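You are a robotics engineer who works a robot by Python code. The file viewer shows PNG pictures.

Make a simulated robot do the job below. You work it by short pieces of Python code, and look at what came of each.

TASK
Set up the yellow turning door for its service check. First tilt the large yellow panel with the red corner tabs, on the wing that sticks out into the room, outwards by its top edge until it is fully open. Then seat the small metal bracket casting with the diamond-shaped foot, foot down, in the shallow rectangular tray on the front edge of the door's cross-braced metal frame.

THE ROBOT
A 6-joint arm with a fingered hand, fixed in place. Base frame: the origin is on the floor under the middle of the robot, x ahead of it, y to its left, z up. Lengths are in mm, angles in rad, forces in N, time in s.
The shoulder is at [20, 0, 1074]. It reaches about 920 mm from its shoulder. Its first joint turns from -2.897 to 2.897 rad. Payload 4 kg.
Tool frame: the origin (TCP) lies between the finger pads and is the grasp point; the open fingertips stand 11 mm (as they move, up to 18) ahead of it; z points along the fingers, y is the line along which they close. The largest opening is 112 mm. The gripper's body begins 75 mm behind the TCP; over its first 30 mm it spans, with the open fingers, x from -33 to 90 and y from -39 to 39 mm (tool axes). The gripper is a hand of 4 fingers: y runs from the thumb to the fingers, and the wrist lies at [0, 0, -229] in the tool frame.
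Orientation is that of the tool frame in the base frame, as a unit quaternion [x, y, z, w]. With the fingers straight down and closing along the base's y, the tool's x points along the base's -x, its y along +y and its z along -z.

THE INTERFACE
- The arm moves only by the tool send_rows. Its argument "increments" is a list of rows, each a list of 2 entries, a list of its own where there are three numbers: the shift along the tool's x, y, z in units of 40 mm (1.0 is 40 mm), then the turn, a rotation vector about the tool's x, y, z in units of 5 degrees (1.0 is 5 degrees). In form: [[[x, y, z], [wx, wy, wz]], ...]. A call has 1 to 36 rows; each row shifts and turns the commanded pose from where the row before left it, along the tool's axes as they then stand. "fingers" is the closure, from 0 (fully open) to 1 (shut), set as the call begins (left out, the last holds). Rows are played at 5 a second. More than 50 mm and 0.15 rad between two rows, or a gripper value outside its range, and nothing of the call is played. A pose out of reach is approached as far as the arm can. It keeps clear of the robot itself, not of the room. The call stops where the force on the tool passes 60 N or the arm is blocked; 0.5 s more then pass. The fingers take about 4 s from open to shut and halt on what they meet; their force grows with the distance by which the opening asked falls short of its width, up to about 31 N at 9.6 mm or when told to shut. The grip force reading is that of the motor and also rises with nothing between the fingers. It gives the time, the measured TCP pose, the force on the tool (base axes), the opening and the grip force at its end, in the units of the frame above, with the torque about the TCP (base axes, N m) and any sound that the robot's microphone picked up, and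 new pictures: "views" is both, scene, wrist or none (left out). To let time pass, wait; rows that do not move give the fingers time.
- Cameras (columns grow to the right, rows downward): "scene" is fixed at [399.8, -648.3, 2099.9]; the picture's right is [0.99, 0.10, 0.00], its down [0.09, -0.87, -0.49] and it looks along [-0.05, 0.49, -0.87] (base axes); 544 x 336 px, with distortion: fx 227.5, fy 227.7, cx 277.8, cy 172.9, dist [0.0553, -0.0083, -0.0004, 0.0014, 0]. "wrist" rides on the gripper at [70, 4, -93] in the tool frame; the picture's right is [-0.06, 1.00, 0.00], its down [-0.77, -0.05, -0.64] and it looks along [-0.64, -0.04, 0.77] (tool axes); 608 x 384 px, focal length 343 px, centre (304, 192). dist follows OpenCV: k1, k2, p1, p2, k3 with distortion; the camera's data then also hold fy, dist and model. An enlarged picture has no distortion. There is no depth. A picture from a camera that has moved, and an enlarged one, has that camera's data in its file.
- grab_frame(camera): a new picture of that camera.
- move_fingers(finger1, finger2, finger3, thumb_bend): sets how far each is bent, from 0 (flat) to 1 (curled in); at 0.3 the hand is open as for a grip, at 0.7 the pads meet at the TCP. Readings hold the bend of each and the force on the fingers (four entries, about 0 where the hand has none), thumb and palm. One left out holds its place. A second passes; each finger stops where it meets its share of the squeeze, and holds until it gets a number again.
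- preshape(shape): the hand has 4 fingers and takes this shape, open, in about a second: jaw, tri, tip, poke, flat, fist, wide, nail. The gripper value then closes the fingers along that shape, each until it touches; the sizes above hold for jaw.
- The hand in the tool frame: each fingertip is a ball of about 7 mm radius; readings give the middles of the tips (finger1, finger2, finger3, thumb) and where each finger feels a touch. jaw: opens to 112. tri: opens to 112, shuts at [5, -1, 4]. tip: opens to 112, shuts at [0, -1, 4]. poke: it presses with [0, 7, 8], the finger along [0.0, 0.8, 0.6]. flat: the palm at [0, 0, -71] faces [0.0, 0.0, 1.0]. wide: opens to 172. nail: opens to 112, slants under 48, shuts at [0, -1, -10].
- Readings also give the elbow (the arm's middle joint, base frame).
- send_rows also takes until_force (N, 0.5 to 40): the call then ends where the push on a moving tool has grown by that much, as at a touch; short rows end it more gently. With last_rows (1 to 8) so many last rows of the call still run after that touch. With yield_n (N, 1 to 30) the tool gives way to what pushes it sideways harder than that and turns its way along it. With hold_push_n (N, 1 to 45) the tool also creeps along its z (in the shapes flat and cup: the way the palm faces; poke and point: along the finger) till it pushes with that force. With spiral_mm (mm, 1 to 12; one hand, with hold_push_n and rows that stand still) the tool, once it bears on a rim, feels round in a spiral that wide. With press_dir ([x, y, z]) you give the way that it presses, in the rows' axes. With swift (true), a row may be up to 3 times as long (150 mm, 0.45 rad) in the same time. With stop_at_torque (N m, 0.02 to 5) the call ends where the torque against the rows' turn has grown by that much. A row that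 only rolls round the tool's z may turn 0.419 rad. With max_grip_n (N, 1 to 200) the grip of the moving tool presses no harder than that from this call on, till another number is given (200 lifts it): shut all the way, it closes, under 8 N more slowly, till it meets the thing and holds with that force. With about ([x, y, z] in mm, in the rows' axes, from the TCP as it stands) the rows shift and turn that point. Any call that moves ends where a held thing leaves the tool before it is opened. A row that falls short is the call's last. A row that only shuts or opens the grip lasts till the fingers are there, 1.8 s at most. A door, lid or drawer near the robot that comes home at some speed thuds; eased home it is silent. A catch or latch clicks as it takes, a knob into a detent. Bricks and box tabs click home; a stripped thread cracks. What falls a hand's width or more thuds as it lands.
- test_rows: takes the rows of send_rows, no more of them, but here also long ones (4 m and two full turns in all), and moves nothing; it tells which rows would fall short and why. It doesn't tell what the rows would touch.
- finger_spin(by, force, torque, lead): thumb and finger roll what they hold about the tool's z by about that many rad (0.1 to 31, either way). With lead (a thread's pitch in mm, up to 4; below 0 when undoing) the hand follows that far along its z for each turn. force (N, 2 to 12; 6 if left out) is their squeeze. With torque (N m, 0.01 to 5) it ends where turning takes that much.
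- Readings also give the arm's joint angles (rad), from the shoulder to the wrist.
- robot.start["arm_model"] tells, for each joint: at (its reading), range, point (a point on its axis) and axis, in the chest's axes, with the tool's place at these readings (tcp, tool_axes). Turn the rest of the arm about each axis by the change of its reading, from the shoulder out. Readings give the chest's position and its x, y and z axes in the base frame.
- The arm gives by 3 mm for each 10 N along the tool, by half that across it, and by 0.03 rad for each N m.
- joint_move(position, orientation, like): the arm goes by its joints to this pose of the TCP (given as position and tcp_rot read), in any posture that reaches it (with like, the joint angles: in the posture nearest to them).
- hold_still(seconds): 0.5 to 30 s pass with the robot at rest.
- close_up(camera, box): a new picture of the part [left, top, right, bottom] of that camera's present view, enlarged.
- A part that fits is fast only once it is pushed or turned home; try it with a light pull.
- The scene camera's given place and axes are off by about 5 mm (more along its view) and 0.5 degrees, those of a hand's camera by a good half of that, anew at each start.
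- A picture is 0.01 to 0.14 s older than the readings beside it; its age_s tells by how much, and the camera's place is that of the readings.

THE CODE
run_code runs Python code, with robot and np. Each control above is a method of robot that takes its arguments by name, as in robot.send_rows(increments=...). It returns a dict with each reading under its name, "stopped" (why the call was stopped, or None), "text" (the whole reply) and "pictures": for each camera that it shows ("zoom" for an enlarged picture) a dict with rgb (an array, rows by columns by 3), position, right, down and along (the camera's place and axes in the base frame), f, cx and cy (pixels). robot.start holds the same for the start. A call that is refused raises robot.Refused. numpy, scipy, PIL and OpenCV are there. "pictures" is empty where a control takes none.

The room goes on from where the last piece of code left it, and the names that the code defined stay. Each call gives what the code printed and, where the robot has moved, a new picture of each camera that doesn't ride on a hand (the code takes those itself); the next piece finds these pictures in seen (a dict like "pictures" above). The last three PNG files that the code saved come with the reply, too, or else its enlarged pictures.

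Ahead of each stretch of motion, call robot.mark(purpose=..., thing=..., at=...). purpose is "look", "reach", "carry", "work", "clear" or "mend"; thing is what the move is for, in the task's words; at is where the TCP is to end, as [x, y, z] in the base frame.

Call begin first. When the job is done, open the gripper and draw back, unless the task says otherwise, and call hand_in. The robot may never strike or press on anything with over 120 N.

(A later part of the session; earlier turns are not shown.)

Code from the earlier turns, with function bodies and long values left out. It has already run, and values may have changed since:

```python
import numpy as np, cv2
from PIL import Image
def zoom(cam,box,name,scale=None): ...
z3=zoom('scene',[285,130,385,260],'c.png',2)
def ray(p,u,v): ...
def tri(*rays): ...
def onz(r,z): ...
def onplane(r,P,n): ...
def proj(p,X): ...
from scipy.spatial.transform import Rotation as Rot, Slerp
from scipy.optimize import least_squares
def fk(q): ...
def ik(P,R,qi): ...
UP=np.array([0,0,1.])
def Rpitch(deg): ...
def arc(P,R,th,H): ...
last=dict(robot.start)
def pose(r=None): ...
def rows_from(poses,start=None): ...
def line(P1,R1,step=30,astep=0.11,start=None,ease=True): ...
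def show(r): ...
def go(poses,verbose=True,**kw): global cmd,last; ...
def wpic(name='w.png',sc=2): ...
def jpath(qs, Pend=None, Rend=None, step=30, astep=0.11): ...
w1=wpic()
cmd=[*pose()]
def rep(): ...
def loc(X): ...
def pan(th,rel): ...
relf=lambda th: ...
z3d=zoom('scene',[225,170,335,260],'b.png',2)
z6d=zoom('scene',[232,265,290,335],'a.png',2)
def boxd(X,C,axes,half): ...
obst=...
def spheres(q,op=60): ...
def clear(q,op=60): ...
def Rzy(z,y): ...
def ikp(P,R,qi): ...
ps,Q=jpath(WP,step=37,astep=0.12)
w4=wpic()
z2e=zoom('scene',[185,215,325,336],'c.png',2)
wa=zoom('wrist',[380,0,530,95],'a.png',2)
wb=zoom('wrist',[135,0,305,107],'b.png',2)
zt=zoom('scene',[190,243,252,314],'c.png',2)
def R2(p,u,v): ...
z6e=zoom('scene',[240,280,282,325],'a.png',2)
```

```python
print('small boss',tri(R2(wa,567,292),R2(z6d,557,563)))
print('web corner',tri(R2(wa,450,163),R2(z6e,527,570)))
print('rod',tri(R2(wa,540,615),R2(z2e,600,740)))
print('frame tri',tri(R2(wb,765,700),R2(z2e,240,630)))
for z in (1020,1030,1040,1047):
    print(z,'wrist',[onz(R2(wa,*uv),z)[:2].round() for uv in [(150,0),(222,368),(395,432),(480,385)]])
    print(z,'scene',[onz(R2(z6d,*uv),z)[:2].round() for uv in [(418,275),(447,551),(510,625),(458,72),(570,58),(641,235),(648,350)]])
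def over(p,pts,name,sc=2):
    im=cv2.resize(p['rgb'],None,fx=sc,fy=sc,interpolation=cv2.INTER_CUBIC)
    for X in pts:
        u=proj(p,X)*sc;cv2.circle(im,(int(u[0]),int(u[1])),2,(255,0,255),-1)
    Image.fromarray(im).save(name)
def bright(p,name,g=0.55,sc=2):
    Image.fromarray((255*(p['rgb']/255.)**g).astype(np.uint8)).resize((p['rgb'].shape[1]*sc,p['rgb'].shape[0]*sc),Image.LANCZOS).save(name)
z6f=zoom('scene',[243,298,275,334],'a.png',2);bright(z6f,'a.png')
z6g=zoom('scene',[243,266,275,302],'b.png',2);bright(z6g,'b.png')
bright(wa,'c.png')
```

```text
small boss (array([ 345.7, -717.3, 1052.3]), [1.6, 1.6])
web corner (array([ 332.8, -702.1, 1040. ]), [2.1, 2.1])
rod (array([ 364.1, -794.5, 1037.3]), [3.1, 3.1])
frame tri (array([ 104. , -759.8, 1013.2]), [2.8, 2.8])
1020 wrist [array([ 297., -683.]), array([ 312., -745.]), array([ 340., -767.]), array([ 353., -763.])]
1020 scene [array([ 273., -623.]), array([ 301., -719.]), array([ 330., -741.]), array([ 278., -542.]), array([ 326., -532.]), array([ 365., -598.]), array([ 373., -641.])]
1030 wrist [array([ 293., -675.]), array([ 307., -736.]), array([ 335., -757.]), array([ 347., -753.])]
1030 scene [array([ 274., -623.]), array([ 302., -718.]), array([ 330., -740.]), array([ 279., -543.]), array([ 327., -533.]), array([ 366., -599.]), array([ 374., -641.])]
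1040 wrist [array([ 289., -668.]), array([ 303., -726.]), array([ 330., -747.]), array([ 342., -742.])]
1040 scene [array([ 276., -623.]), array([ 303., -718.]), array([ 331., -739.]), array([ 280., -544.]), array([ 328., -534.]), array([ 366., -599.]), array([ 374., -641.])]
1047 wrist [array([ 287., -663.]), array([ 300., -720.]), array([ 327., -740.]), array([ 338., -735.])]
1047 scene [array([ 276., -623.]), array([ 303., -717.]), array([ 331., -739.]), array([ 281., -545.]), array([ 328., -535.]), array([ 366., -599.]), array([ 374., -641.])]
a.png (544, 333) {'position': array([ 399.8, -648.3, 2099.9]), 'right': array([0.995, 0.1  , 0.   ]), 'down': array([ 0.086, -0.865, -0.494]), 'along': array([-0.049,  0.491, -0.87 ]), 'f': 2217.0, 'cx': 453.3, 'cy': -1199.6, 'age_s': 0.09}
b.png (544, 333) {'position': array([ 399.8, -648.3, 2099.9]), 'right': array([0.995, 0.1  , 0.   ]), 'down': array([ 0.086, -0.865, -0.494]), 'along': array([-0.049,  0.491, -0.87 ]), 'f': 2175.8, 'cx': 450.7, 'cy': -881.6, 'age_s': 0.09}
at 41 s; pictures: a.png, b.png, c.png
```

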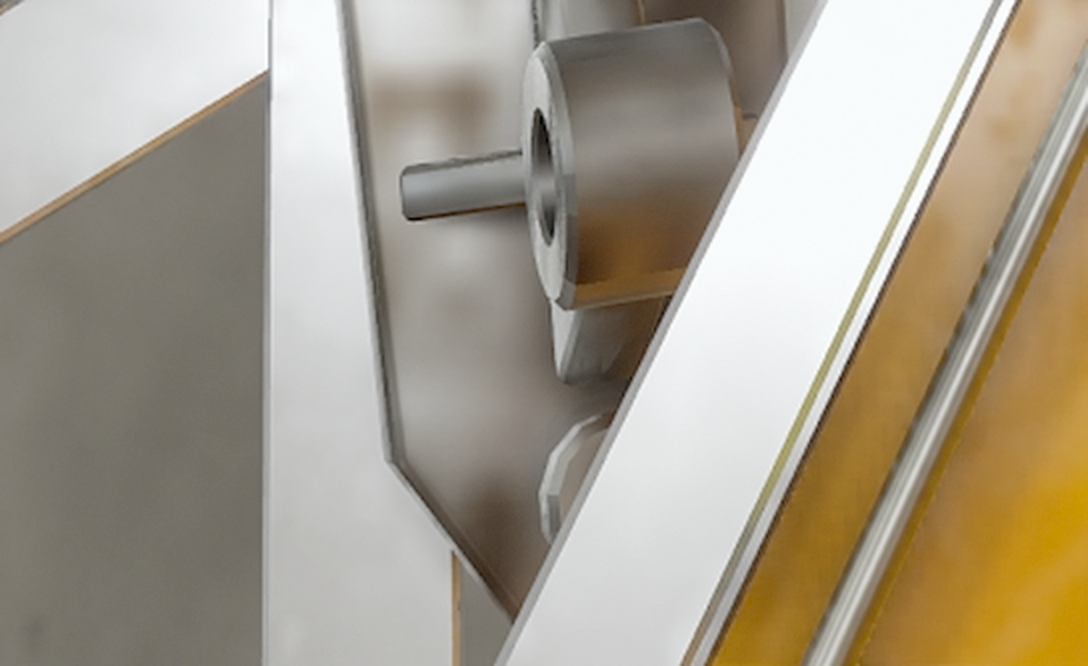

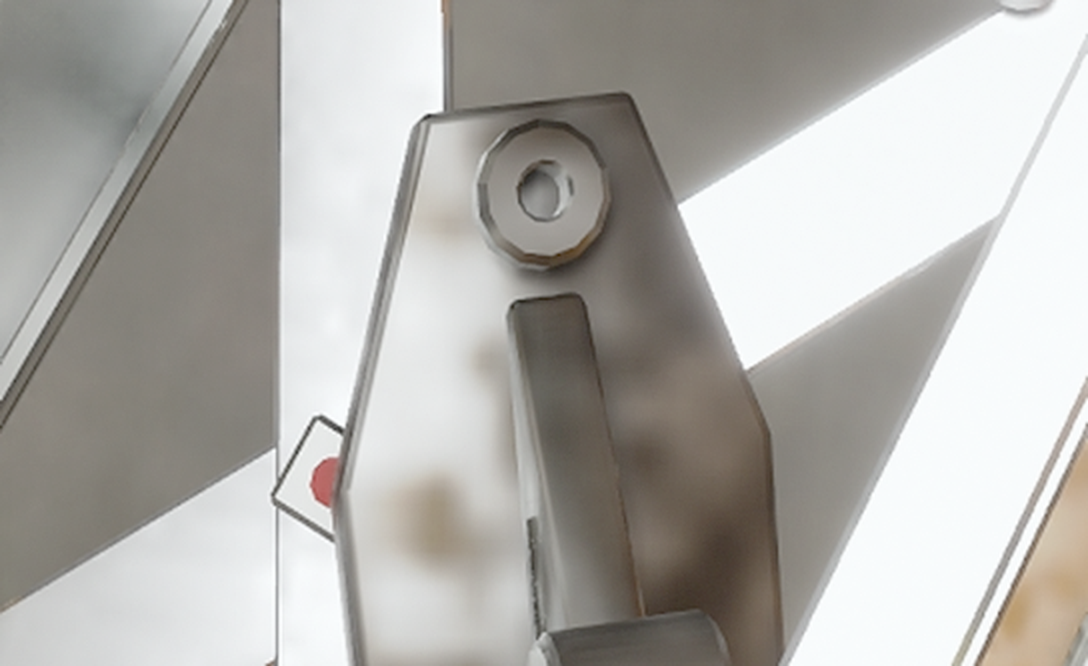

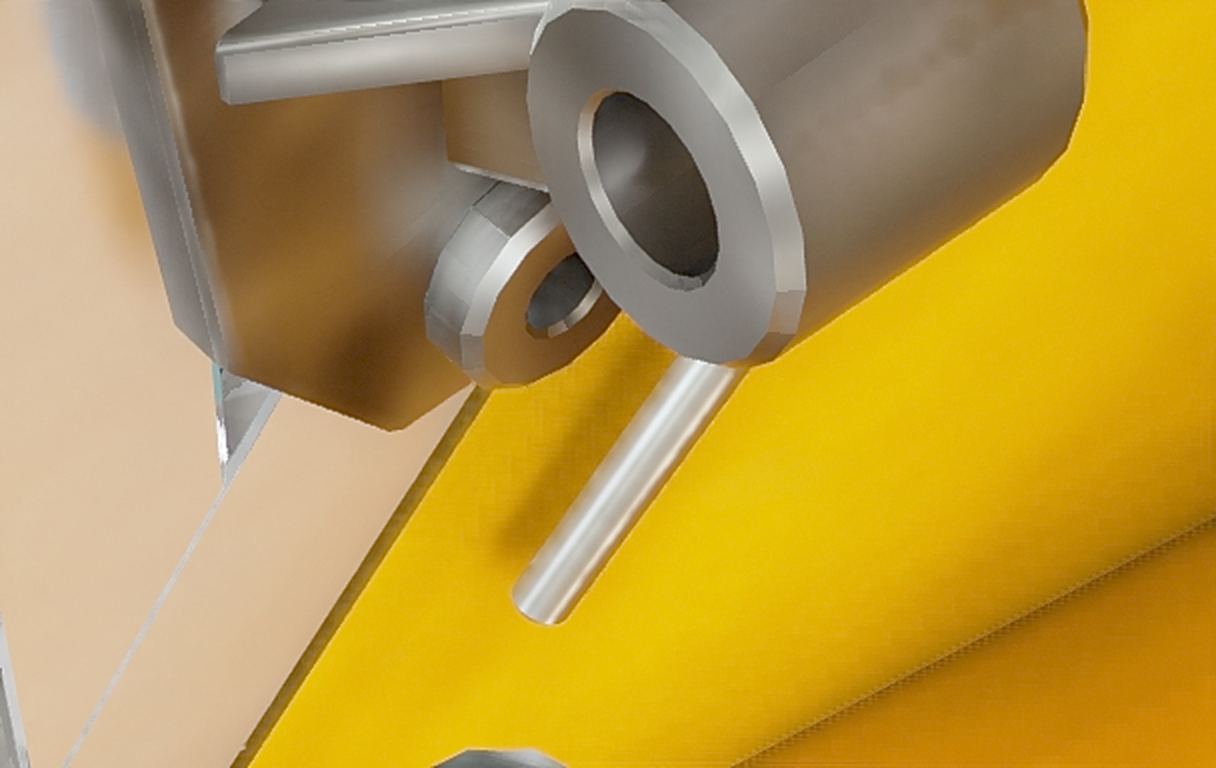

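```python
obsW={'outer':[(575,12),(533,50),(528,90),(543,180),(592,275),(660,342),(720,363),(752,350),(768,328),(776,285),(760,200),(715,108),(648,35),(605,12)],
      'bore':[(612,88),(583,110),(578,155),(597,215),(637,268),(685,291),(716,268),(718,225),(700,165),(660,112)]}
obsS={'outer':[(537,50),(526,75),(522,130),(526,200),(537,265),(552,298),(562,280),(565,220),(561,160),(552,90)],
      'bore':[(538,105),(531,140),(534,205),(549,245),(557,215),(554,150)]}
def frame(az,el):
    a=np.array([np.cos(az)*np.cos(el),np.sin(az)*np.cos(el),np.sin(el)]);b=np.cross(UP,a);b/=np.linalg.norm(b);return a,b,np.cross(a,b)
tt=np.linspace(0,2*np.pi,721)
def projN(p,X):
    d=X-p['position'];z=d@p['along'];return np.c_[p['cx']+p['f']*(d@p['right'])/z,p['cy']+p['f']*(d@p['down'])/z]
def res(x):
    a,b,c=frame(x[3],x[4]);out=[]
    for p_,ob,off in ((wa,obsW,0),(z6f,obsS,x[7])):
        for k,rad in (('outer',x[5]),('bore',x[6])):
            U=projN(p_,x[:3]+np.array([0.7,0.7,0])*off+rad*(np.outer(np.cos(tt),b)+np.outer(np.sin(tt),c)))*2
            T=np.gradient(U,axis=0);T/=np.linalg.norm(T,axis=1)[:,None]
            for uv in ob[k]:
                i=np.argmin(np.linalg.norm(U-uv,axis=1));d=uv-U[i];out.append(d[0]*T[i,1]-d[1]*T[i,0])
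    return out
s=least_squares(res,[328,-665,1095,0.2,-0.22,26,14,3],diff_step=1e-4);print(s.x,np.degrees(s.x[3:5]),np.std(s.fun))
BL=s.x[:3];ca,cb,cc=frame(*s.x[3:5]);print(ca,cb,cc);soff=np.array([0.7,0.7,0])*s.x[7]
for uv in [(543,42),(700,18),(712,25)]:
    X=onplane(R2(z6f,*uv),BL+soff,cc)-soff-BL;print('boss len',X@ca,X@cb)
for uv in [(418,275),(447,551),(510,625),(458,72),(570,58),(641,235),(648,350),(524,108),(507,168),(545,165)]:
    X=onplane(R2(z6d,*uv),BL-cc*55,cc)-soff;print('foot',X.round(),((X-BL)@ca).round(1),((X-BL)@cb).round(1))
TR=np.array([onz(R2(zt,*uv),1028) for uv in [(292,488),(511,636),(794,135),(591,17)]]);print(TR,np.linalg.norm(np.diff(np.r_[TR,TR[:1]],axis=0),axis=1))
# finger joints in tool frame at opening 45
Pt,Rt=np.array([458.0,51.2,1529.0]),Rot.from_quat([0.527,0.594,0.456,0.402]).as_matrix()
for uv,xx in [((897,237),28),((1033,355),28),((383,375),10),((240,505),10)]:
    print(Rt.T@(onplane(R2(w1,*uv),Pt+Rt[:,0]*xx,Rt[:,0])-Pt))
```

```text
[ 326.863 -667.559 1094.048    0.224   -0.258   20.765   12.003    4.232] [ 12.812 -14.808] 1.098952592185007
[ 0.943  0.214 -0.256] [-0.222  0.975  0.   ] [0.249 0.057 0.967]
boss len 1.861696015375291 22.62635565815743
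boss len 34.01332367616925 23.121922832623934
boss len 36.33548288663914 21.608136339615
foot [ 273. -626. 1048.] -29.7 52.1
foot [ 300. -720. 1046.] -24.1 -45.4
foot [ 328. -742. 1040.] -1.3 -72.9
foot [ 277. -548. 1042.] -7.7 128.0
foot [ 324. -536. 1029.] 42.0 129.2
foot [ 363. -601. 1023.] 66.0 56.6
foot [ 370. -644. 1024.] 64.2 13.7
foot [ 307. -558. 1035.] 19.9 111.0
foot [ 303. -582. 1037.] 10.6 88.3
foot [ 319. -579. 1033.] 27.1 87.8
[[  54.956 -649.018 1028.   ]
 [ 161.869 -693.685 1028.   ]
 [ 247.255 -483.557 1028.   ]
 [ 141.892 -440.142 1028.   ]] [115.868 226.814 113.957 226.246]
[ 28.     36.544 -17.145]
[ 28.     41.516 -40.702]
[ 10.    -31.095 -16.104]
[ 10.    -42.078 -39.208]
at 41 s; pictures: none, as the robot has not moved
```

```python
tu=(TR[2]-TR[1]+TR[3]-TR[0]);tu/=np.linalg.norm(tu);tv=np.cross(UP,tu);print(tu,tv)
G0=onz(R2(w4,600,243),1012)
for uv in [(402,280),(613,436),(778,457),(865,660)]: 
    X=onplane(R2(w4,*uv),G0,tu);print('far gusset',X,X@tu,X@tv)
for uv,z in [((468,428),1150),((638,505),1150),((668,452),1300),((755,490),1300),((312,402),1050),((400,305),1190)]:
    X=onz(R2(z3d,*uv),z);print('near',X,X@tu,X@tv)
RP=np.array([346.5,-727.5,0]);print(RP@tv,RP@tu)
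def fb(u0,u1,v0,v1,z0,z1): return (tu*(u0+u1)/2+tv*(v0+v1)/2+UP*(z0+z1)/2,[tu,tv,UP],np.abs([u1-u0,v1-v0,z1-z0])/2)
obst['rail']=fb(-750,-230,RP@tv-32,RP@tv+3,1278,1320)
BC=BL+ca*18.2
def Rgrasp(sk,t,a=None,b=None,c=None):
    if a is None:a,b,c=ca,cb,cc
    sk,t=np.radians([sk,t]);z0=-c*np.cos(t)-b*np.sin(t)
    return Rzy(z0*np.cos(sk)+a*np.sin(sk),a)
for sk in (14,17,20,24):
    for t in (20,25,30,38):
        q,err=ik(BC,Rgrasp(sk,t),[1.1,0.8,0,1,0,0.7,-1.2]);print(sk,t,q.round(2),round(err),clear(q,60))
```

```text
[0.38  0.925 0.   ] [-0.925  0.38   0.   ]
far gusset [  33.694 -783.508 1042.425] -711.8048737523892 -329.1703868404465
far gusset [ 143.6   -828.708 1167.431] -711.8048737523892 -448.00776226481355
far gusset [ 240.851 -868.704 1192.222] -711.8048737523892 -553.162894805003
far gusset [ 251.179 -872.951 1317.712] -711.8048737523893 -564.3298404195272
near [ 338.783 -378.357 1150.   ] -221.06299025879247 -457.2299502571412
near [ 437.585 -411.897 1150.   ] -214.50356667567394 -561.3628483187068
near [ 444.087 -422.99  1300.   ] -222.28953902207488 -571.595788889962
near [ 485.721 -436.823 1300.   ] -219.2470286314365 -615.3611459871709
near [ 232.418 -343.232 1050.   ] -229.03432824147785 -345.499375800204
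near [ 295.04  -323.852 1190.   ] -187.29244923590394 -396.0427320258052
-597.1639421997927 -541.0302451216592
14 20 [ 1.05  1.08  0.    0.36  0.36  1.33 -1.73] 13 {'panel': 51, 'wing': 258, 'rail': 23}
14 25 [ 1.05  1.03  0.    0.48  0.32  1.21 -1.7 ] 0 {'panel': 44, 'wing': 255, 'rail': 21}
14 30 [ 1.06  0.9   0.    0.78  0.21  0.95 -1.62] 0 {'panel': 35, 'wing': 262, 'rail': 32}
14 38 [ 1.06  0.8   0.    1.05  0.17  0.66 -1.6 ] 0 {'panel': 32, 'wing': 266, 'rail': 51}
17 20 [ 1.09  1.12  0.    0.26  0.16  1.41 -1.57] 7 {'panel': 71, 'wing': 280, 'rail': 25}
17 25 [ 1.09  0.99  0.    0.57  0.11  1.16 -1.55] 0 {'panel': 57, 'wing': 280, 'rail': 28}
17 30 [ 1.09  0.89  0.    0.81  0.09  0.94 -1.55] 0 {'panel': 47, 'wing': 281, 'rail': 39}
17 38 [ 1.09  0.79  0.    1.06  0.08  0.66 -1.57] 0 {'panel': 42, 'wing': 281, 'rail': 57}
20 20 [ 1.15  1.11  0.    0.28 -0.19  1.39 -1.28] 7 {'panel': 93, 'wing': 305, 'rail': 29}
20 25 [ 1.13  0.98  0.    0.59 -0.06  1.15 -1.43] 0 {'panel': 70, 'wing': 301, 'rail': 34}
20 30 [ 1.12  0.88  0.    0.82 -0.03  0.93 -1.48] 0 {'panel': 59, 'wing': 297, 'rail': 45}
20 38 [ 1.12  0.79  0.    1.06 -0.01  0.65 -1.54] 0 {'panel': 54, 'wing': 295, 'rail': 62}
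24 20 [ 1.2   1.07  0.    0.38 -0.43  1.29 -1.1 ] 11 {'panel': 107, 'wing': 315, 'rail': 41}
24 25 [ 1.18  0.99  0.    0.57 -0.28  1.14 -1.27] 0 {'panel': 91, 'wing': 317, 'rail': 43}
24 30 [ 1.17  0.89  0.    0.82 -0.18  0.92 -1.4 ] 0 {'panel': 76, 'wing': 315, 'rail': 53}
24 38 [ 1.16  0.79  0.    1.06 -0.13  0.65 -1.5 ] 0 {'panel': 69, 'wing': 311, 'rail': 66}
at 41 s; pictures: none, as the robot has not moved
```

```python
obst['gusset']=fb(-238,-205,-445,-620,1000,1195)
obst['gusset2']=fb(-238,-205,-555,-630,1000,1325)
obst['block']=fb(-200,-60,-320,-410,1000,1230)
RC=Rgrasp(16,32)
# fingertip middles at tool z=3.6; fingers 2 mm below the bore's centre, thumb 16.5 below
z0=-cc*np.cos(np.radians(32))-cb*np.sin(np.radians(32))
PC=BC+z0*9.2+RC[:,0]*1.0-RC@np.array([0,-0.6,3.6]);print(PC)
Ppre=PC-RC[:,2]*55
qc,_=ik(PC,RC,[1.1,0.8,0,1,0,0.7,-1.2]);qpre,_=ik(Ppre,RC,qc)
qm,_=ik(PC-RC[:,2]*105+tv*22,RC,qc)
print(qc,clear(qc,72));print(qpre,qm)
ps,Q=jpath([last['joint angles'],qm,qpre],step=26,astep=0.1)
for (p_,r_),q in zip(ps,Q): print(p_.round(),q.round(2),clear(q,72))
print(robot.test_rows(increments=rows_from(ps))['text'])
print(cmd[0],pose()[0],fk(np.array(last['joint angles']))[0])
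```

```text
[ 342.785 -666.098 1084.42 ]
[ 1.084  0.87   0.     0.875  0.118  0.861 -1.57 ] {'panel': 44, 'wing': 277, 'rail': 43, 'gusset': 75, 'gusset2': 97, 'block': 18}
[ 1.075  0.752  0.     0.955  0.13   0.897 -1.575] [ 1.095  0.601  0.     1.1    0.115  0.903 -1.58 ]
[ 177. -548. 1282.] [ 1.29  0.37  0.    1.11  0.    1.23 -1.17] {'panel': 100, 'wing': 385, 'rail': 163, 'gusset': 183, 'gusset2': 205, 'block': 150}
[ 189. -554. 1282.] [ 1.27  0.37  0.    1.11  0.01  1.19 -1.22] {'panel': 98, 'wing': 375, 'rail': 150, 'gusset': 179, 'gusset2': 196, 'block': 148}
[ 207. -563. 1280.] [ 1.24  0.39  0.    1.11  0.03  1.14 -1.29] {'panel': 87, 'wing': 362, 'rail': 131, 'gusset': 169, 'gusset2': 184, 'block': 145}
[ 227. -572. 1274.] [ 1.21  0.41  0.    1.11  0.05  1.08 -1.37] {'panel': 71, 'wing': 349, 'rail': 110, 'gusset': 156, 'gusset2': 171, 'block': 142}
[ 247. -582. 1263.] [ 1.18  0.44  0.    1.11  0.06  1.02 -1.44] {'panel': 53, 'wing': 337, 'rail': 89, 'gusset': 142, 'gusset2': 160, 'block': 138}
[ 264. -590. 1248.] [ 1.15  0.47  0.    1.11  0.08  0.98 -1.49] {'panel': 35, 'wing': 326, 'rail': 70, 'gusset': 129, 'gusset2': 152, 'block': 134}
[ 279. -597. 1230.] [ 1.13  0.51  0.    1.11  0.09  0.94 -1.54] {'panel': 19, 'wing': 313, 'rail': 59, 'gusset': 117, 'gusset2': 146, 'block': 132}
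[ 292. -603. 1210.] [ 1.11  0.54  0.    1.1   0.1   0.92 -1.56] {'panel': 7, 'wing': 303, 'rail': 57, 'gusset': 107, 'gusset2': 134, 'block': 118}
[ 301. -606. 1187.] [ 1.1   0.58  0.    1.1   0.11  0.91 -1.58] {'panel': 2, 'wing': 295, 'rail': 61, 'gusset': 99, 'gusset2': 124, 'block': 104}
[ 309. -610. 1164.] [ 1.09  0.62  0.    1.09  0.12  0.9  -1.58] {'panel': 3, 'wing': 288, 'rail': 62, 'gusset': 96, 'gusset2': 112, 'block': 89}
[ 321. -623. 1147.] [ 1.08  0.68  0.    1.03  0.13  0.9  -1.58] {'panel': 9, 'wing': 282, 'rail': 46, 'gusset': 102, 'gusset2': 103, 'block': 72}
[ 330. -634. 1137.] [ 1.08  0.73  0.    0.98  0.13  0.9  -1.58] {'panel': 14, 'wing': 278, 'rail': 38, 'gusset': 109, 'gusset2': 98, 'block': 59}
[ 333. -639. 1132.] [ 1.07  0.75  0.    0.95  0.13  0.9  -1.57] {'panel': 17, 'wing': 276, 'rail': 36, 'gusset': 108, 'gusset2': 96, 'block': 53}
every row is in reach
fingertips at the last pose, as now bent (base frame): [[367.0, -610.0, 1116.0], [373.0, -626.0, 1126.0], [379.0, -641.0, 1136.0], [292.0, -656.0, 1129.0]]
[ 171.401 -545.143 1281.624] [ 169.3 -541.6 1280.5] [ 169.774 -541.803 1279.416]
at 41 s; pictures: scene
```

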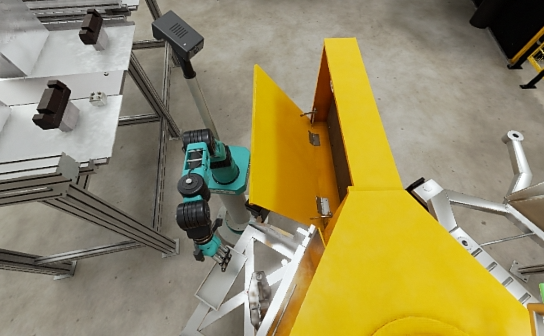

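```python
def mirror(r,um=-470):
    o,d=r;return o-2*tu*(o@tu-um),d-2*tu*(d@tu)
for a_,b_ in [((451,528),(140,370)),((449,557),(178,312))]:
    X,er=tri(mirror(R2(w4,*a_)),R2(z3,*b_));print(X,er,X@tu,X@tv)
zb_=X[2]
for uv in [(86,380),(160,420),(232,295),(160,262)]:
    X=onz(R2(z3,*uv),zb_);print(X,X@tu,X@tv)
def castd(X,C=None,ax=None):
    a,b,c=ax or (ca,cb,cc);C=BC if C is None else C
    L=(X-C)@np.array([a,b,c]).T
    d1=np.hypot(np.maximum(np.abs(L[:,0])-18.3,0),np.maximum(np.hypot(L[:,1],L[:,2])-23,0))
    top=np.interp(L[:,1],[-40,0,23,88],[-55,0,0,-55])
    d2=np.hypot(np.maximum(np.abs(L[:,0])-9,0),np.maximum(L[:,2]-top,0)*0.75)
    return np.minimum(d1,d2)
cmd=[*pose()]
Rpre=Rgrasp(25,32);Ppre=PC-z0*50-ca*10
qpre,_=ik(Ppre,Rpre,qc)
qm,_=ik(PC-z0*78-ca*75,Rgrasp(27,32),qc)
ps,Q=jpath([last['joint angles'],qm,qpre],step=24,astep=0.1)
for (p_,r_),q in zip(ps,Q):
    S=spheres(q,72);print(p_.round(),q.round(2),clear(q,72),int((castd(S[:,:3])-S[:,3]).min()))
for p_,r_ in line(PC,RC,step=10,start=(Ppre,Rpre)):
    q,_=ik(p_,r_,qc);S=spheres(q,72);print(p_.round(),q.round(2),clear(q,72),int((castd(S[:,:3])-S[:,3]).min()))
print(robot.test_rows(increments=rows_from(ps))['text'])
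```

```text
[ 265.6 -283.2 1189.5] [4.1, 4.1] -160.89359027394383 -353.3537216568693
[ 289.1 -226.7 1189.7] [5.2, 5.2] -99.70175646092432 -353.5975958043359
[ 225.924 -299.009 1189.7  ] -190.60489594380198 -322.6729576676457
[ 291.713 -327.342 1189.7  ] -191.7862816930934 -394.2933446276034
[ 337.777 -209.302 1189.7  ] -65.09651177220393 -391.99870521505005
[ 271.655 -183.722 1189.7  ] -66.58873301156306 -321.11711010299064
[ 175. -546. 1277.] [ 1.3   0.38  0.    1.11 -0.03  1.24 -1.15] {'panel': 102, 'wing': 386, 'rail': 163, 'gusset': 182, 'gusset2': 206, 'block': 150} 95
[ 186. -555. 1271.] [ 1.3   0.4   0.    1.09 -0.08  1.21 -1.17] {'panel': 106, 'wing': 379, 'rail': 150, 'gusset': 178, 'gusset2': 199, 'block': 150} 95
[ 203. -567. 1260.] [ 1.3   0.44  0.    1.07 -0.16  1.17 -1.19] {'panel': 100, 'wing': 369, 'rail': 131, 'gusset': 169, 'gusset2': 191, 'block': 150} 95
[ 219. -580. 1249.] [ 1.3   0.48  0.    1.05 -0.22  1.13 -1.22] {'panel': 95, 'wing': 360, 'rail': 112, 'gusset': 161, 'gusset2': 184, 'block': 151} 95
[ 235. -591. 1236.] [ 1.3   0.52  0.    1.03 -0.28  1.09 -1.25] {'panel': 92, 'wing': 353, 'rail': 96, 'gusset': 153, 'gusset2': 178, 'block': 153} 95
[ 250. -603. 1221.] [ 1.3   0.56  0.    1.01 -0.33  1.05 -1.27] {'panel': 92, 'wing': 347, 'rail': 83, 'gusset': 148, 'gusset2': 176, 'block': 147} 95
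[ 262. -615. 1205.] [ 1.3   0.6   0.    1.   -0.36  1.01 -1.3 ] {'panel': 93, 'wing': 344, 'rail': 77, 'gusset': 146, 'gusset2': 176, 'block': 135} 95
[ 272. -627. 1187.] [ 1.3   0.65  0.    0.98 -0.38  0.96 -1.33] {'panel': 94, 'wing': 343, 'rail': 76, 'gusset': 147, 'gusset2': 178, 'block': 123} 80
[ 279. -638. 1167.] [ 1.3   0.69  0.    0.97 -0.38  0.93 -1.36] {'panel': 97, 'wing': 345, 'rail': 80, 'gusset': 150, 'gusset2': 183, 'block': 112} 57
[ 296. -643. 1151.] [ 1.27  0.72  0.    0.96 -0.34  0.9  -1.38] {'panel': 88, 'wing': 336, 'rail': 77, 'gusset': 145, 'gusset2': 177, 'block': 98} 41
[ 316. -643. 1140.] [ 1.23  0.74  0.    0.96 -0.28  0.89 -1.39] {'panel': 72, 'wing': 320, 'rail': 60, 'gusset': 135, 'gusset2': 159, 'block': 82} 33
[ 331. -641. 1132.] [ 1.19  0.75  0.    0.96 -0.23  0.88 -1.4 ] {'panel': 61, 'wing': 308, 'rail': 49, 'gusset': 127, 'gusset2': 143, 'block': 71} 28
[ 338. -640. 1128.] [ 1.17  0.76  0.    0.96 -0.19  0.87 -1.4 ] {'panel': 55, 'wing': 303, 'rail': 45, 'gusset': 122, 'gusset2': 134, 'block': 65} 20
[ 338. -641. 1125.] [ 1.17  0.76  0.    0.96 -0.18  0.87 -1.41] {'panel': 54, 'wing': 303, 'rail': 45, 'gusset': 123, 'gusset2': 133, 'block': 63} 20
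[ 339. -644. 1120.] [ 1.15  0.77  0.    0.95 -0.14  0.87 -1.43] {'panel': 53, 'wing': 305, 'rail': 45, 'gusset': 122, 'gusset2': 129, 'block': 58} 19
[ 340. -649. 1113.] [ 1.14  0.79  0.    0.94 -0.09  0.87 -1.46] {'panel': 50, 'wing': 302, 'rail': 46, 'gusset': 113, 'gusset2': 124, 'block': 51} 14
[ 340. -653. 1106.] [ 1.13  0.81  0.    0.93 -0.04  0.86 -1.49] {'panel': 49, 'wing': 297, 'rail': 48, 'gusset': 104, 'gusset2': 118, 'block': 43} 10
[ 341. -657. 1099.] [ 1.11  0.83  0.    0.92  0.02  0.86 -1.52] {'panel': 47, 'wing': 291, 'rail': 48, 'gusset': 94, 'gusset2': 112, 'block': 35} 10
[ 342. -662. 1092.] [ 1.1   0.85  0.    0.9   0.07  0.86 -1.54] {'panel': 45, 'wing': 285, 'rail': 46, 'gusset': 85, 'gusset2': 105, 'block': 27} 12
[ 343. -665. 1087.] [ 1.09  0.86  0.    0.88  0.1   0.86 -1.56] {'panel': 45, 'wing': 280, 'rail': 44, 'gusset': 78, 'gusset2': 100, 'block': 21} 13
[ 343. -666. 1084.] [ 1.08  0.87  0.    0.87  0.12  0.86 -1.57] {'panel': 44, 'wing': 277, 'rail': 43, 'gusset': 75, 'gusset2': 97, 'block': 18} 13
every row is in reach
fingertips at the last pose, as now bent (base frame): [[372.0, -610.0, 1118.0], [378.0, -625.0, 1128.0], [384.0, -640.0, 1137.0], [300.0, -662.0, 1119.0]]
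at 41 s; pictures: scene
```

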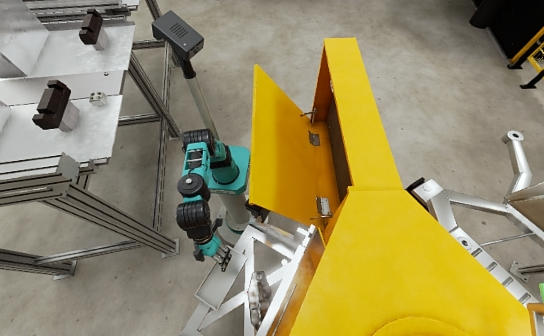

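```python
obst['block']=fb(-195,-60,-320,-400,1000,1200)
robot.mark(purpose='reach',thing='small metal bracket casting with the diamond-shaped foot',at=PC.tolist())
r=go(ps)
w5=wpic()
def circ(C,a_,rad,N=36):
    b=np.cross(UP,a_);b/=np.linalg.norm(b);c=np.cross(a_,b);t=np.linspace(0,2*np.pi,N,endpoint=False)
    return C+rad*(np.outer(np.cos(t),b)+np.outer(np.sin(t),c))
over(w5,np.r_[circ(BL,ca,20.8),circ(BL+ca*36.4,ca,20.8),circ(BL,ca,12)],'w.png')
z2f=zoom('scene',[175,165,325,336],'c.png',2)
z6h=zoom('scene',[232,272,290,325],'a.png',2)
```

```text
clock: 44.3
position: [337.8, -641.9, 1127.8]
tcp_rot: [0.525, 0.808, -0.093, 0.253]
wrist_force: [-0.7, 0.6, 0.1]
moment: [0.02, 0.0, 0.0]
width: 72.3
grip_force: 0.0
shape: jaw
bend: [0.44, 0.44, 0.44, 0.45]
finger forces: [0.1, 0.0, 0.0, 0.0, 0.0, 0.0]
fingertips: [[19.4, 43.2, 4.8], [0.2, 43.2, 4.7], [-18.9, 43.4, 5.0], [0.3, -44.0, 2.6]]
joint angles: [1.175, 0.77, 0.0, 0.939, -0.201, 0.89, -1.401]
elbow: [136.9, -274.2, 1327.1]
joints allow a turn about the tool's z of: [4.363, -1.571]
chest position: [0.7, 0.8, 1074.6]
chest axes: [[1.0, 0.0, 0.0], [0.0, 1.0, 0.0], [0.0, 0.0, 1.0]]
c.png (544, 333) {'position': array([ 399.8, -648.3, 2099.9]), 'right': array([0.995, 0.1  , 0.   ]), 'down': array([ 0.086, -0.865, -0.494]), 'along': array([-0.049,  0.491, -0.87 ]), 'f': 453.8, 'cx': 326.6, 'cy': 15.6, 'age_s': 0.077}
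a.png (544, 333) {'position': array([ 399.8, -648.3, 2099.9]), 'right': array([0.995, 0.1  , 0.   ]), 'down': array([ 0.086, -0.865, -0.494]), 'along': array([-0.049,  0.491, -0.87 ]), 'f': 1489.8, 'cx': 381.1, 'cy': -641.3, 'age_s': 0.077}
at 44 s; pictures: scene, w.png, c.png, a.png
```

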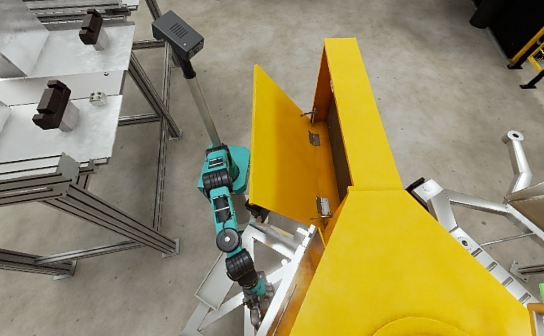

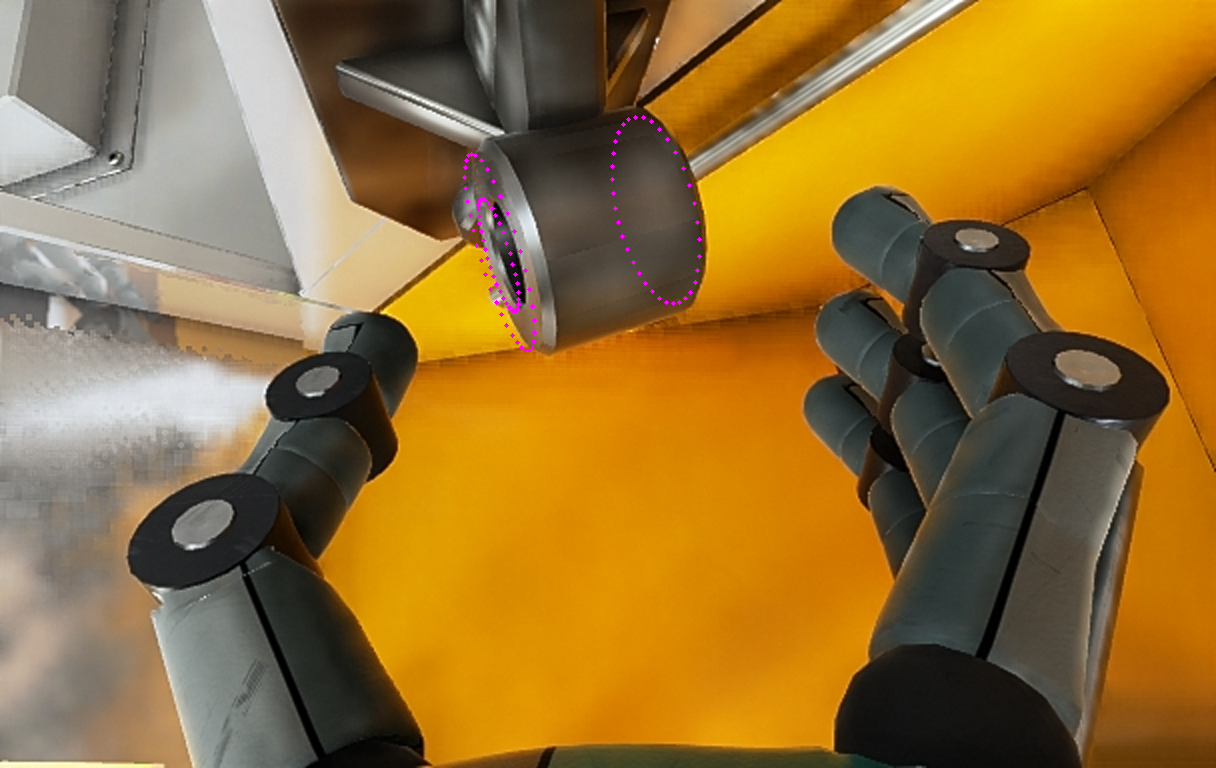

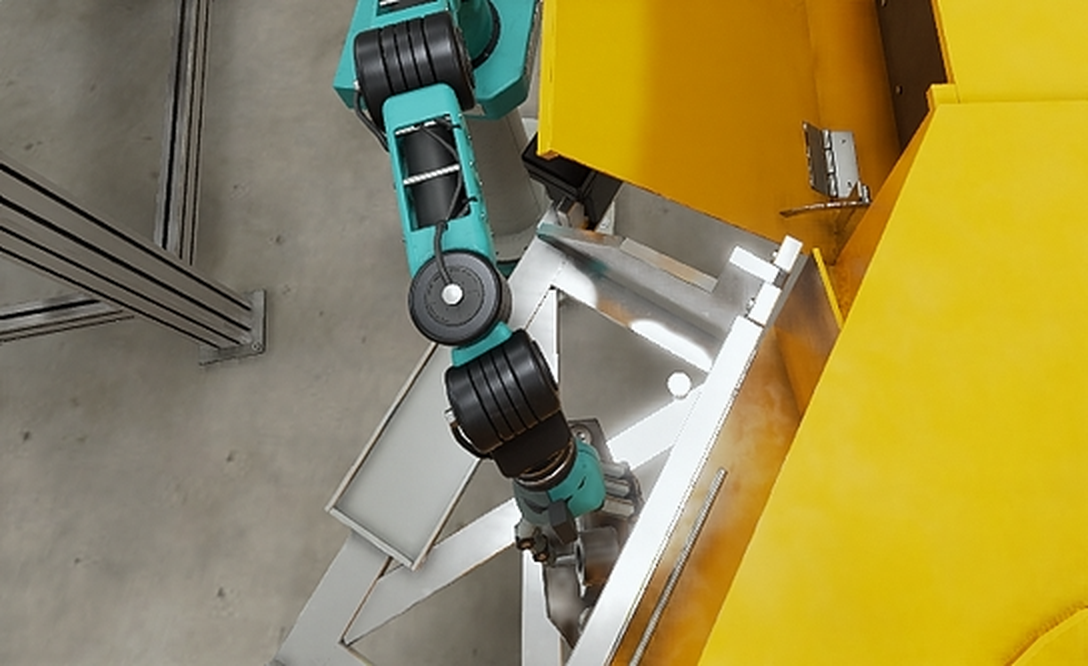

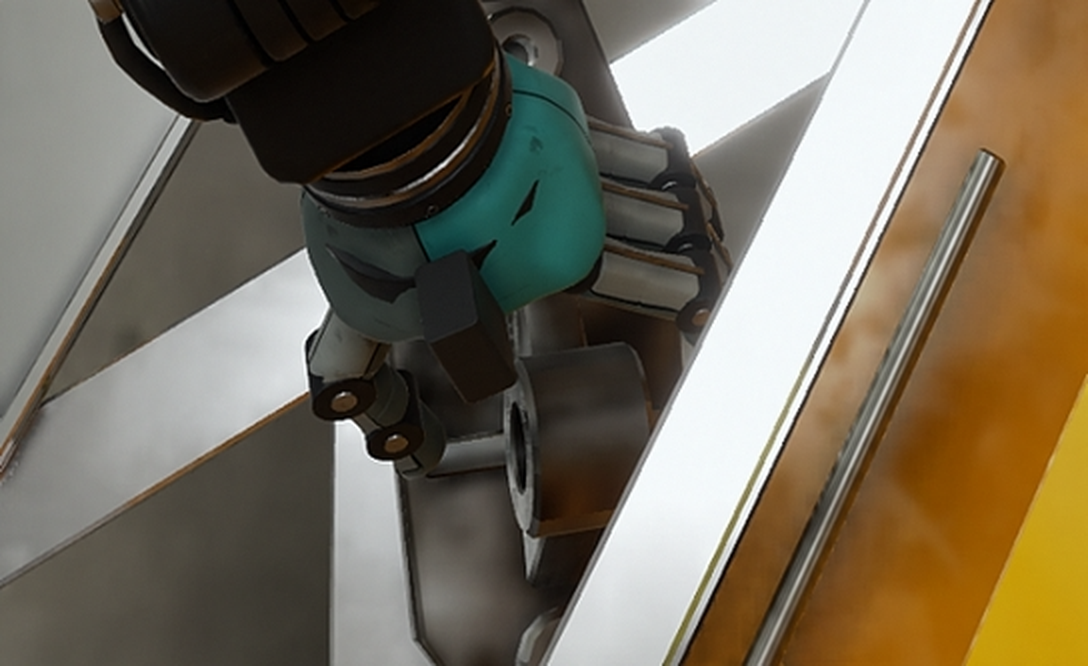

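```python
wd=zoom('wrist',[200,40,400,190],'a.png',2);bright(wd,'a.png',0.7)
Pt,Rt=pose()
for uvw,uvs in [((317,381),(395,443)),((203,524),(343,400))]:
    X=Rt.T@(onplane(R2(w5,*uvw),Pt+Rt[:,0]*10,Rt[:,0])-Pt);X2=Pt+Rt@(X*[-1,1,1])
    print(X,X2,onz(R2(z6h,*uvs),X2[2])-X2)
for f in last['fingertips']: print(proj(w5,Pt+Rt@np.array(f))*2)
```

```text
a.png (608, 384) {'position': array([ 289.2, -546.2, 1170.7]), 'right': array([0.913, 0.381, 0.146]), 'down': array([ 0.003, -0.366,  0.931]), 'along': array([ 0.408, -0.849, -0.335]), 'f': 878.6, 'cx': 314.2, 'cy': 389.1, 'age_s': 0.096}
[ 10.    -43.056 -15.407] [ 297.715 -662.108 1141.068] [ 1.162 -4.308  0.   ]
[ 10.   -48.06 -40.98] [ 285.29  -653.646 1162.353] [ 0.02  -3.702  0.   ]
[892.641 222.244]
[869.982 325.5  ]
[852.19  407.374]
[364.133 357.843]
at 44 s; pictures: a.png
```

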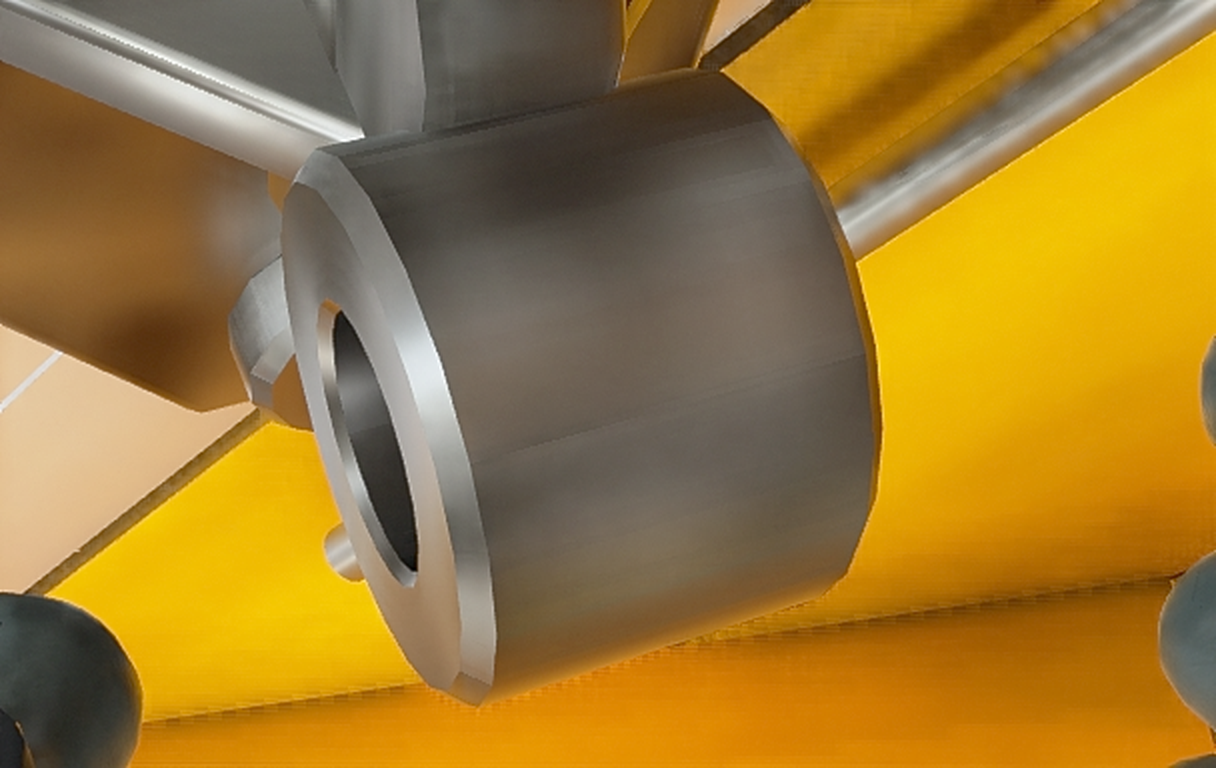

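```python
obsD={'outer':[(297,181),(283,205),(281,250),(292,335),(312,430),(345,525),(385,630),(420,675),(450,691),(460,672),(457,590),(437,470),(398,345),(357,250),(322,195)],
      'bore':[(328,299),(318,313),(319,365),(335,440),(365,520),(402,586),(416,586),(419,540),(403,455),(375,375),(345,312)]}
def res(x):
    a,b,c=frame(x[3],x[4]);out=[]
    for p_,ob,off in ((wd,obsD,np.zeros(3)),(wa,obsW,wa['right']*x[9]+wa['down']*x[10]),(z6f,obsS,np.r_[x[7:9],0])):
        for k,rad in (('outer',x[5]),('bore',x[6])):
            U=projN(p_,x[:3]+off+rad*(np.outer(np.cos(tt),b)+np.outer(np.sin(tt),c)))*2
            T=np.gradient(U,axis=0);T/=np.linalg.norm(T,axis=1)[:,None]
            for uv in ob[k]:
                i=np.argmin(np.linalg.norm(U-uv,axis=1));d=uv-U[i];out.append(d[0]*T[i,1]-d[1]*T[i,0])
    return out
x0=np.array([*BL,0.22,-0.25,20.8,12,3,3,0,0])
s=least_squares(lambda d:res(x0+d-1),np.ones(11),diff_step=1e-3);x=x0+s.x-1;print(x,np.degrees(x[3:5]),np.std(s.fun))
a_,b_,c_=frame(*x[3:5])
over(wd,np.r_[circ(x[:3],a_,x[5]),circ(x[:3]+a_*34.2,a_,x[5]+2.3),circ(x[:3],a_,x[6])],'a.png')
```

```text
[ 327.611 -664.593 1095.376    0.225   -0.257   20.643   11.872    2.301
    0.012   -1.948    1.971] [ 12.911 -14.719] 1.2593237795208074
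at 44 s; pictures: a.png
```

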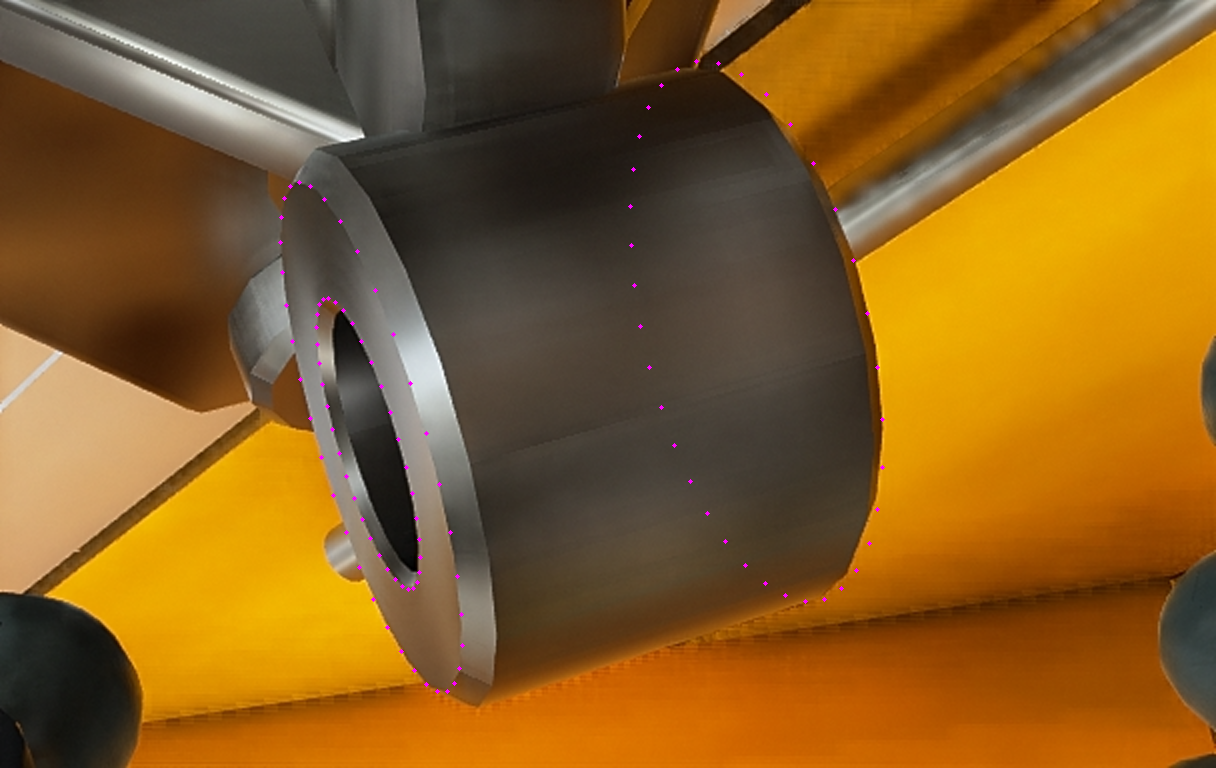

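```python
BL=np.array([326.9,-662.5,1096.2]);ca,cb,cc=a_,b_,c_;BC=BL+ca*18.1
RC=Rgrasp(15,32)
z0=-cc*np.cos(np.radians(32))-cb*np.sin(np.radians(32))
PC=BC+z0*9.0+RC[:,0]*0.7-RC@np.array([0,-0.6,3.6]);print(PC,cmd[0],pose()[0],clear(ik(PC,RC,qc)[0]))
cmd=[(cmd[0]+pose()[0])/2,pose()[1]]
r=go(line(PC,RC,step=10),fingers=0.45)
w6=wpic()
over(w6,np.r_[circ(BL,ca,20.8),circ(BL+ca*36.4,ca,20.8),circ(BL,ca,12)],'w.png')
z2f=zoom('scene',[175,165,325,336],'c.png',2)
z6h=zoom('scene',[232,280,290,333],'a.png',2)
Pt,Rt=pose()
for f in last['fingertips']: print(np.array([ca,cb,cc])@(Pt+Rt@np.array(f)-BC))
```

```text
[ 342.915 -661.138 1086.93 ] [ 338.051 -640.002 1127.97 ] [ 337.8 -641.9 1127.8] {'panel': 37, 'wing': 271, 'rail': 42, 'gusset': 73, 'gusset2': 90, 'block': 50}
clock: 46.1
position: [342.9, -662.9, 1084.8]
tcp_rot: [0.543, 0.796, -0.165, 0.21]
wrist_force: [0.8, 0.6, -0.2]
moment: [0.03, 0.03, 0.02]
width: 61.1
grip_force: 0.1
shape: jaw
bend: [0.48, 0.48, 0.48, 0.48]
finger forces: [0.0, 0.0, 0.0, 0.1, 0.0, 0.0]
fingertips: [[19.0, 37.5, 5.0], [-0.3, 36.5, 5.2], [-18.7, 38.3, 5.1], [0.3, -39.5, 3.0]]
joint angles: [1.07, 0.857, 0.0, 0.895, 0.154, 0.85, -1.585]
elbow: [171.0, -279.7, 1302.1]
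joints allow a turn about the tool's z of: [4.538, -1.396]
chest position: [0.6, 0.8, 1074.6]
chest axes: [[1.0, 0.0, 0.0], [0.0, 1.0, 0.0], [0.0, 0.0, 1.0]]
c.png (544, 333) {'position': array([ 399.8, -648.3, 2099.9]), 'right': array([0.995, 0.1  , 0.   ]), 'down': array([ 0.086, -0.865, -0.494]), 'along': array([-0.049,  0.491, -0.87 ]), 'f': 453.8, 'cx': 326.6, 'cy': 15.6, 'age_s': 0.071}
a.png (544, 333) {'position': array([ 399.8, -648.3, 2099.9]), 'right': array([0.995, 0.1  , 0.   ]), 'down': array([ 0.086, -0.865, -0.494]), 'along': array([-0.049,  0.491, -0.87 ]), 'f': 1497.0, 'cx': 381.6, 'cy': -695.5, 'age_s': 0.071}
[ 37.292  14.742 -13.1  ]
[36.4   -1.849 -3.227]
[ 38.134 -17.136   7.024]
[-37.595 -10.703 -18.312]
at 46 s; pictures: scene, w.png, c.png, a.png
```

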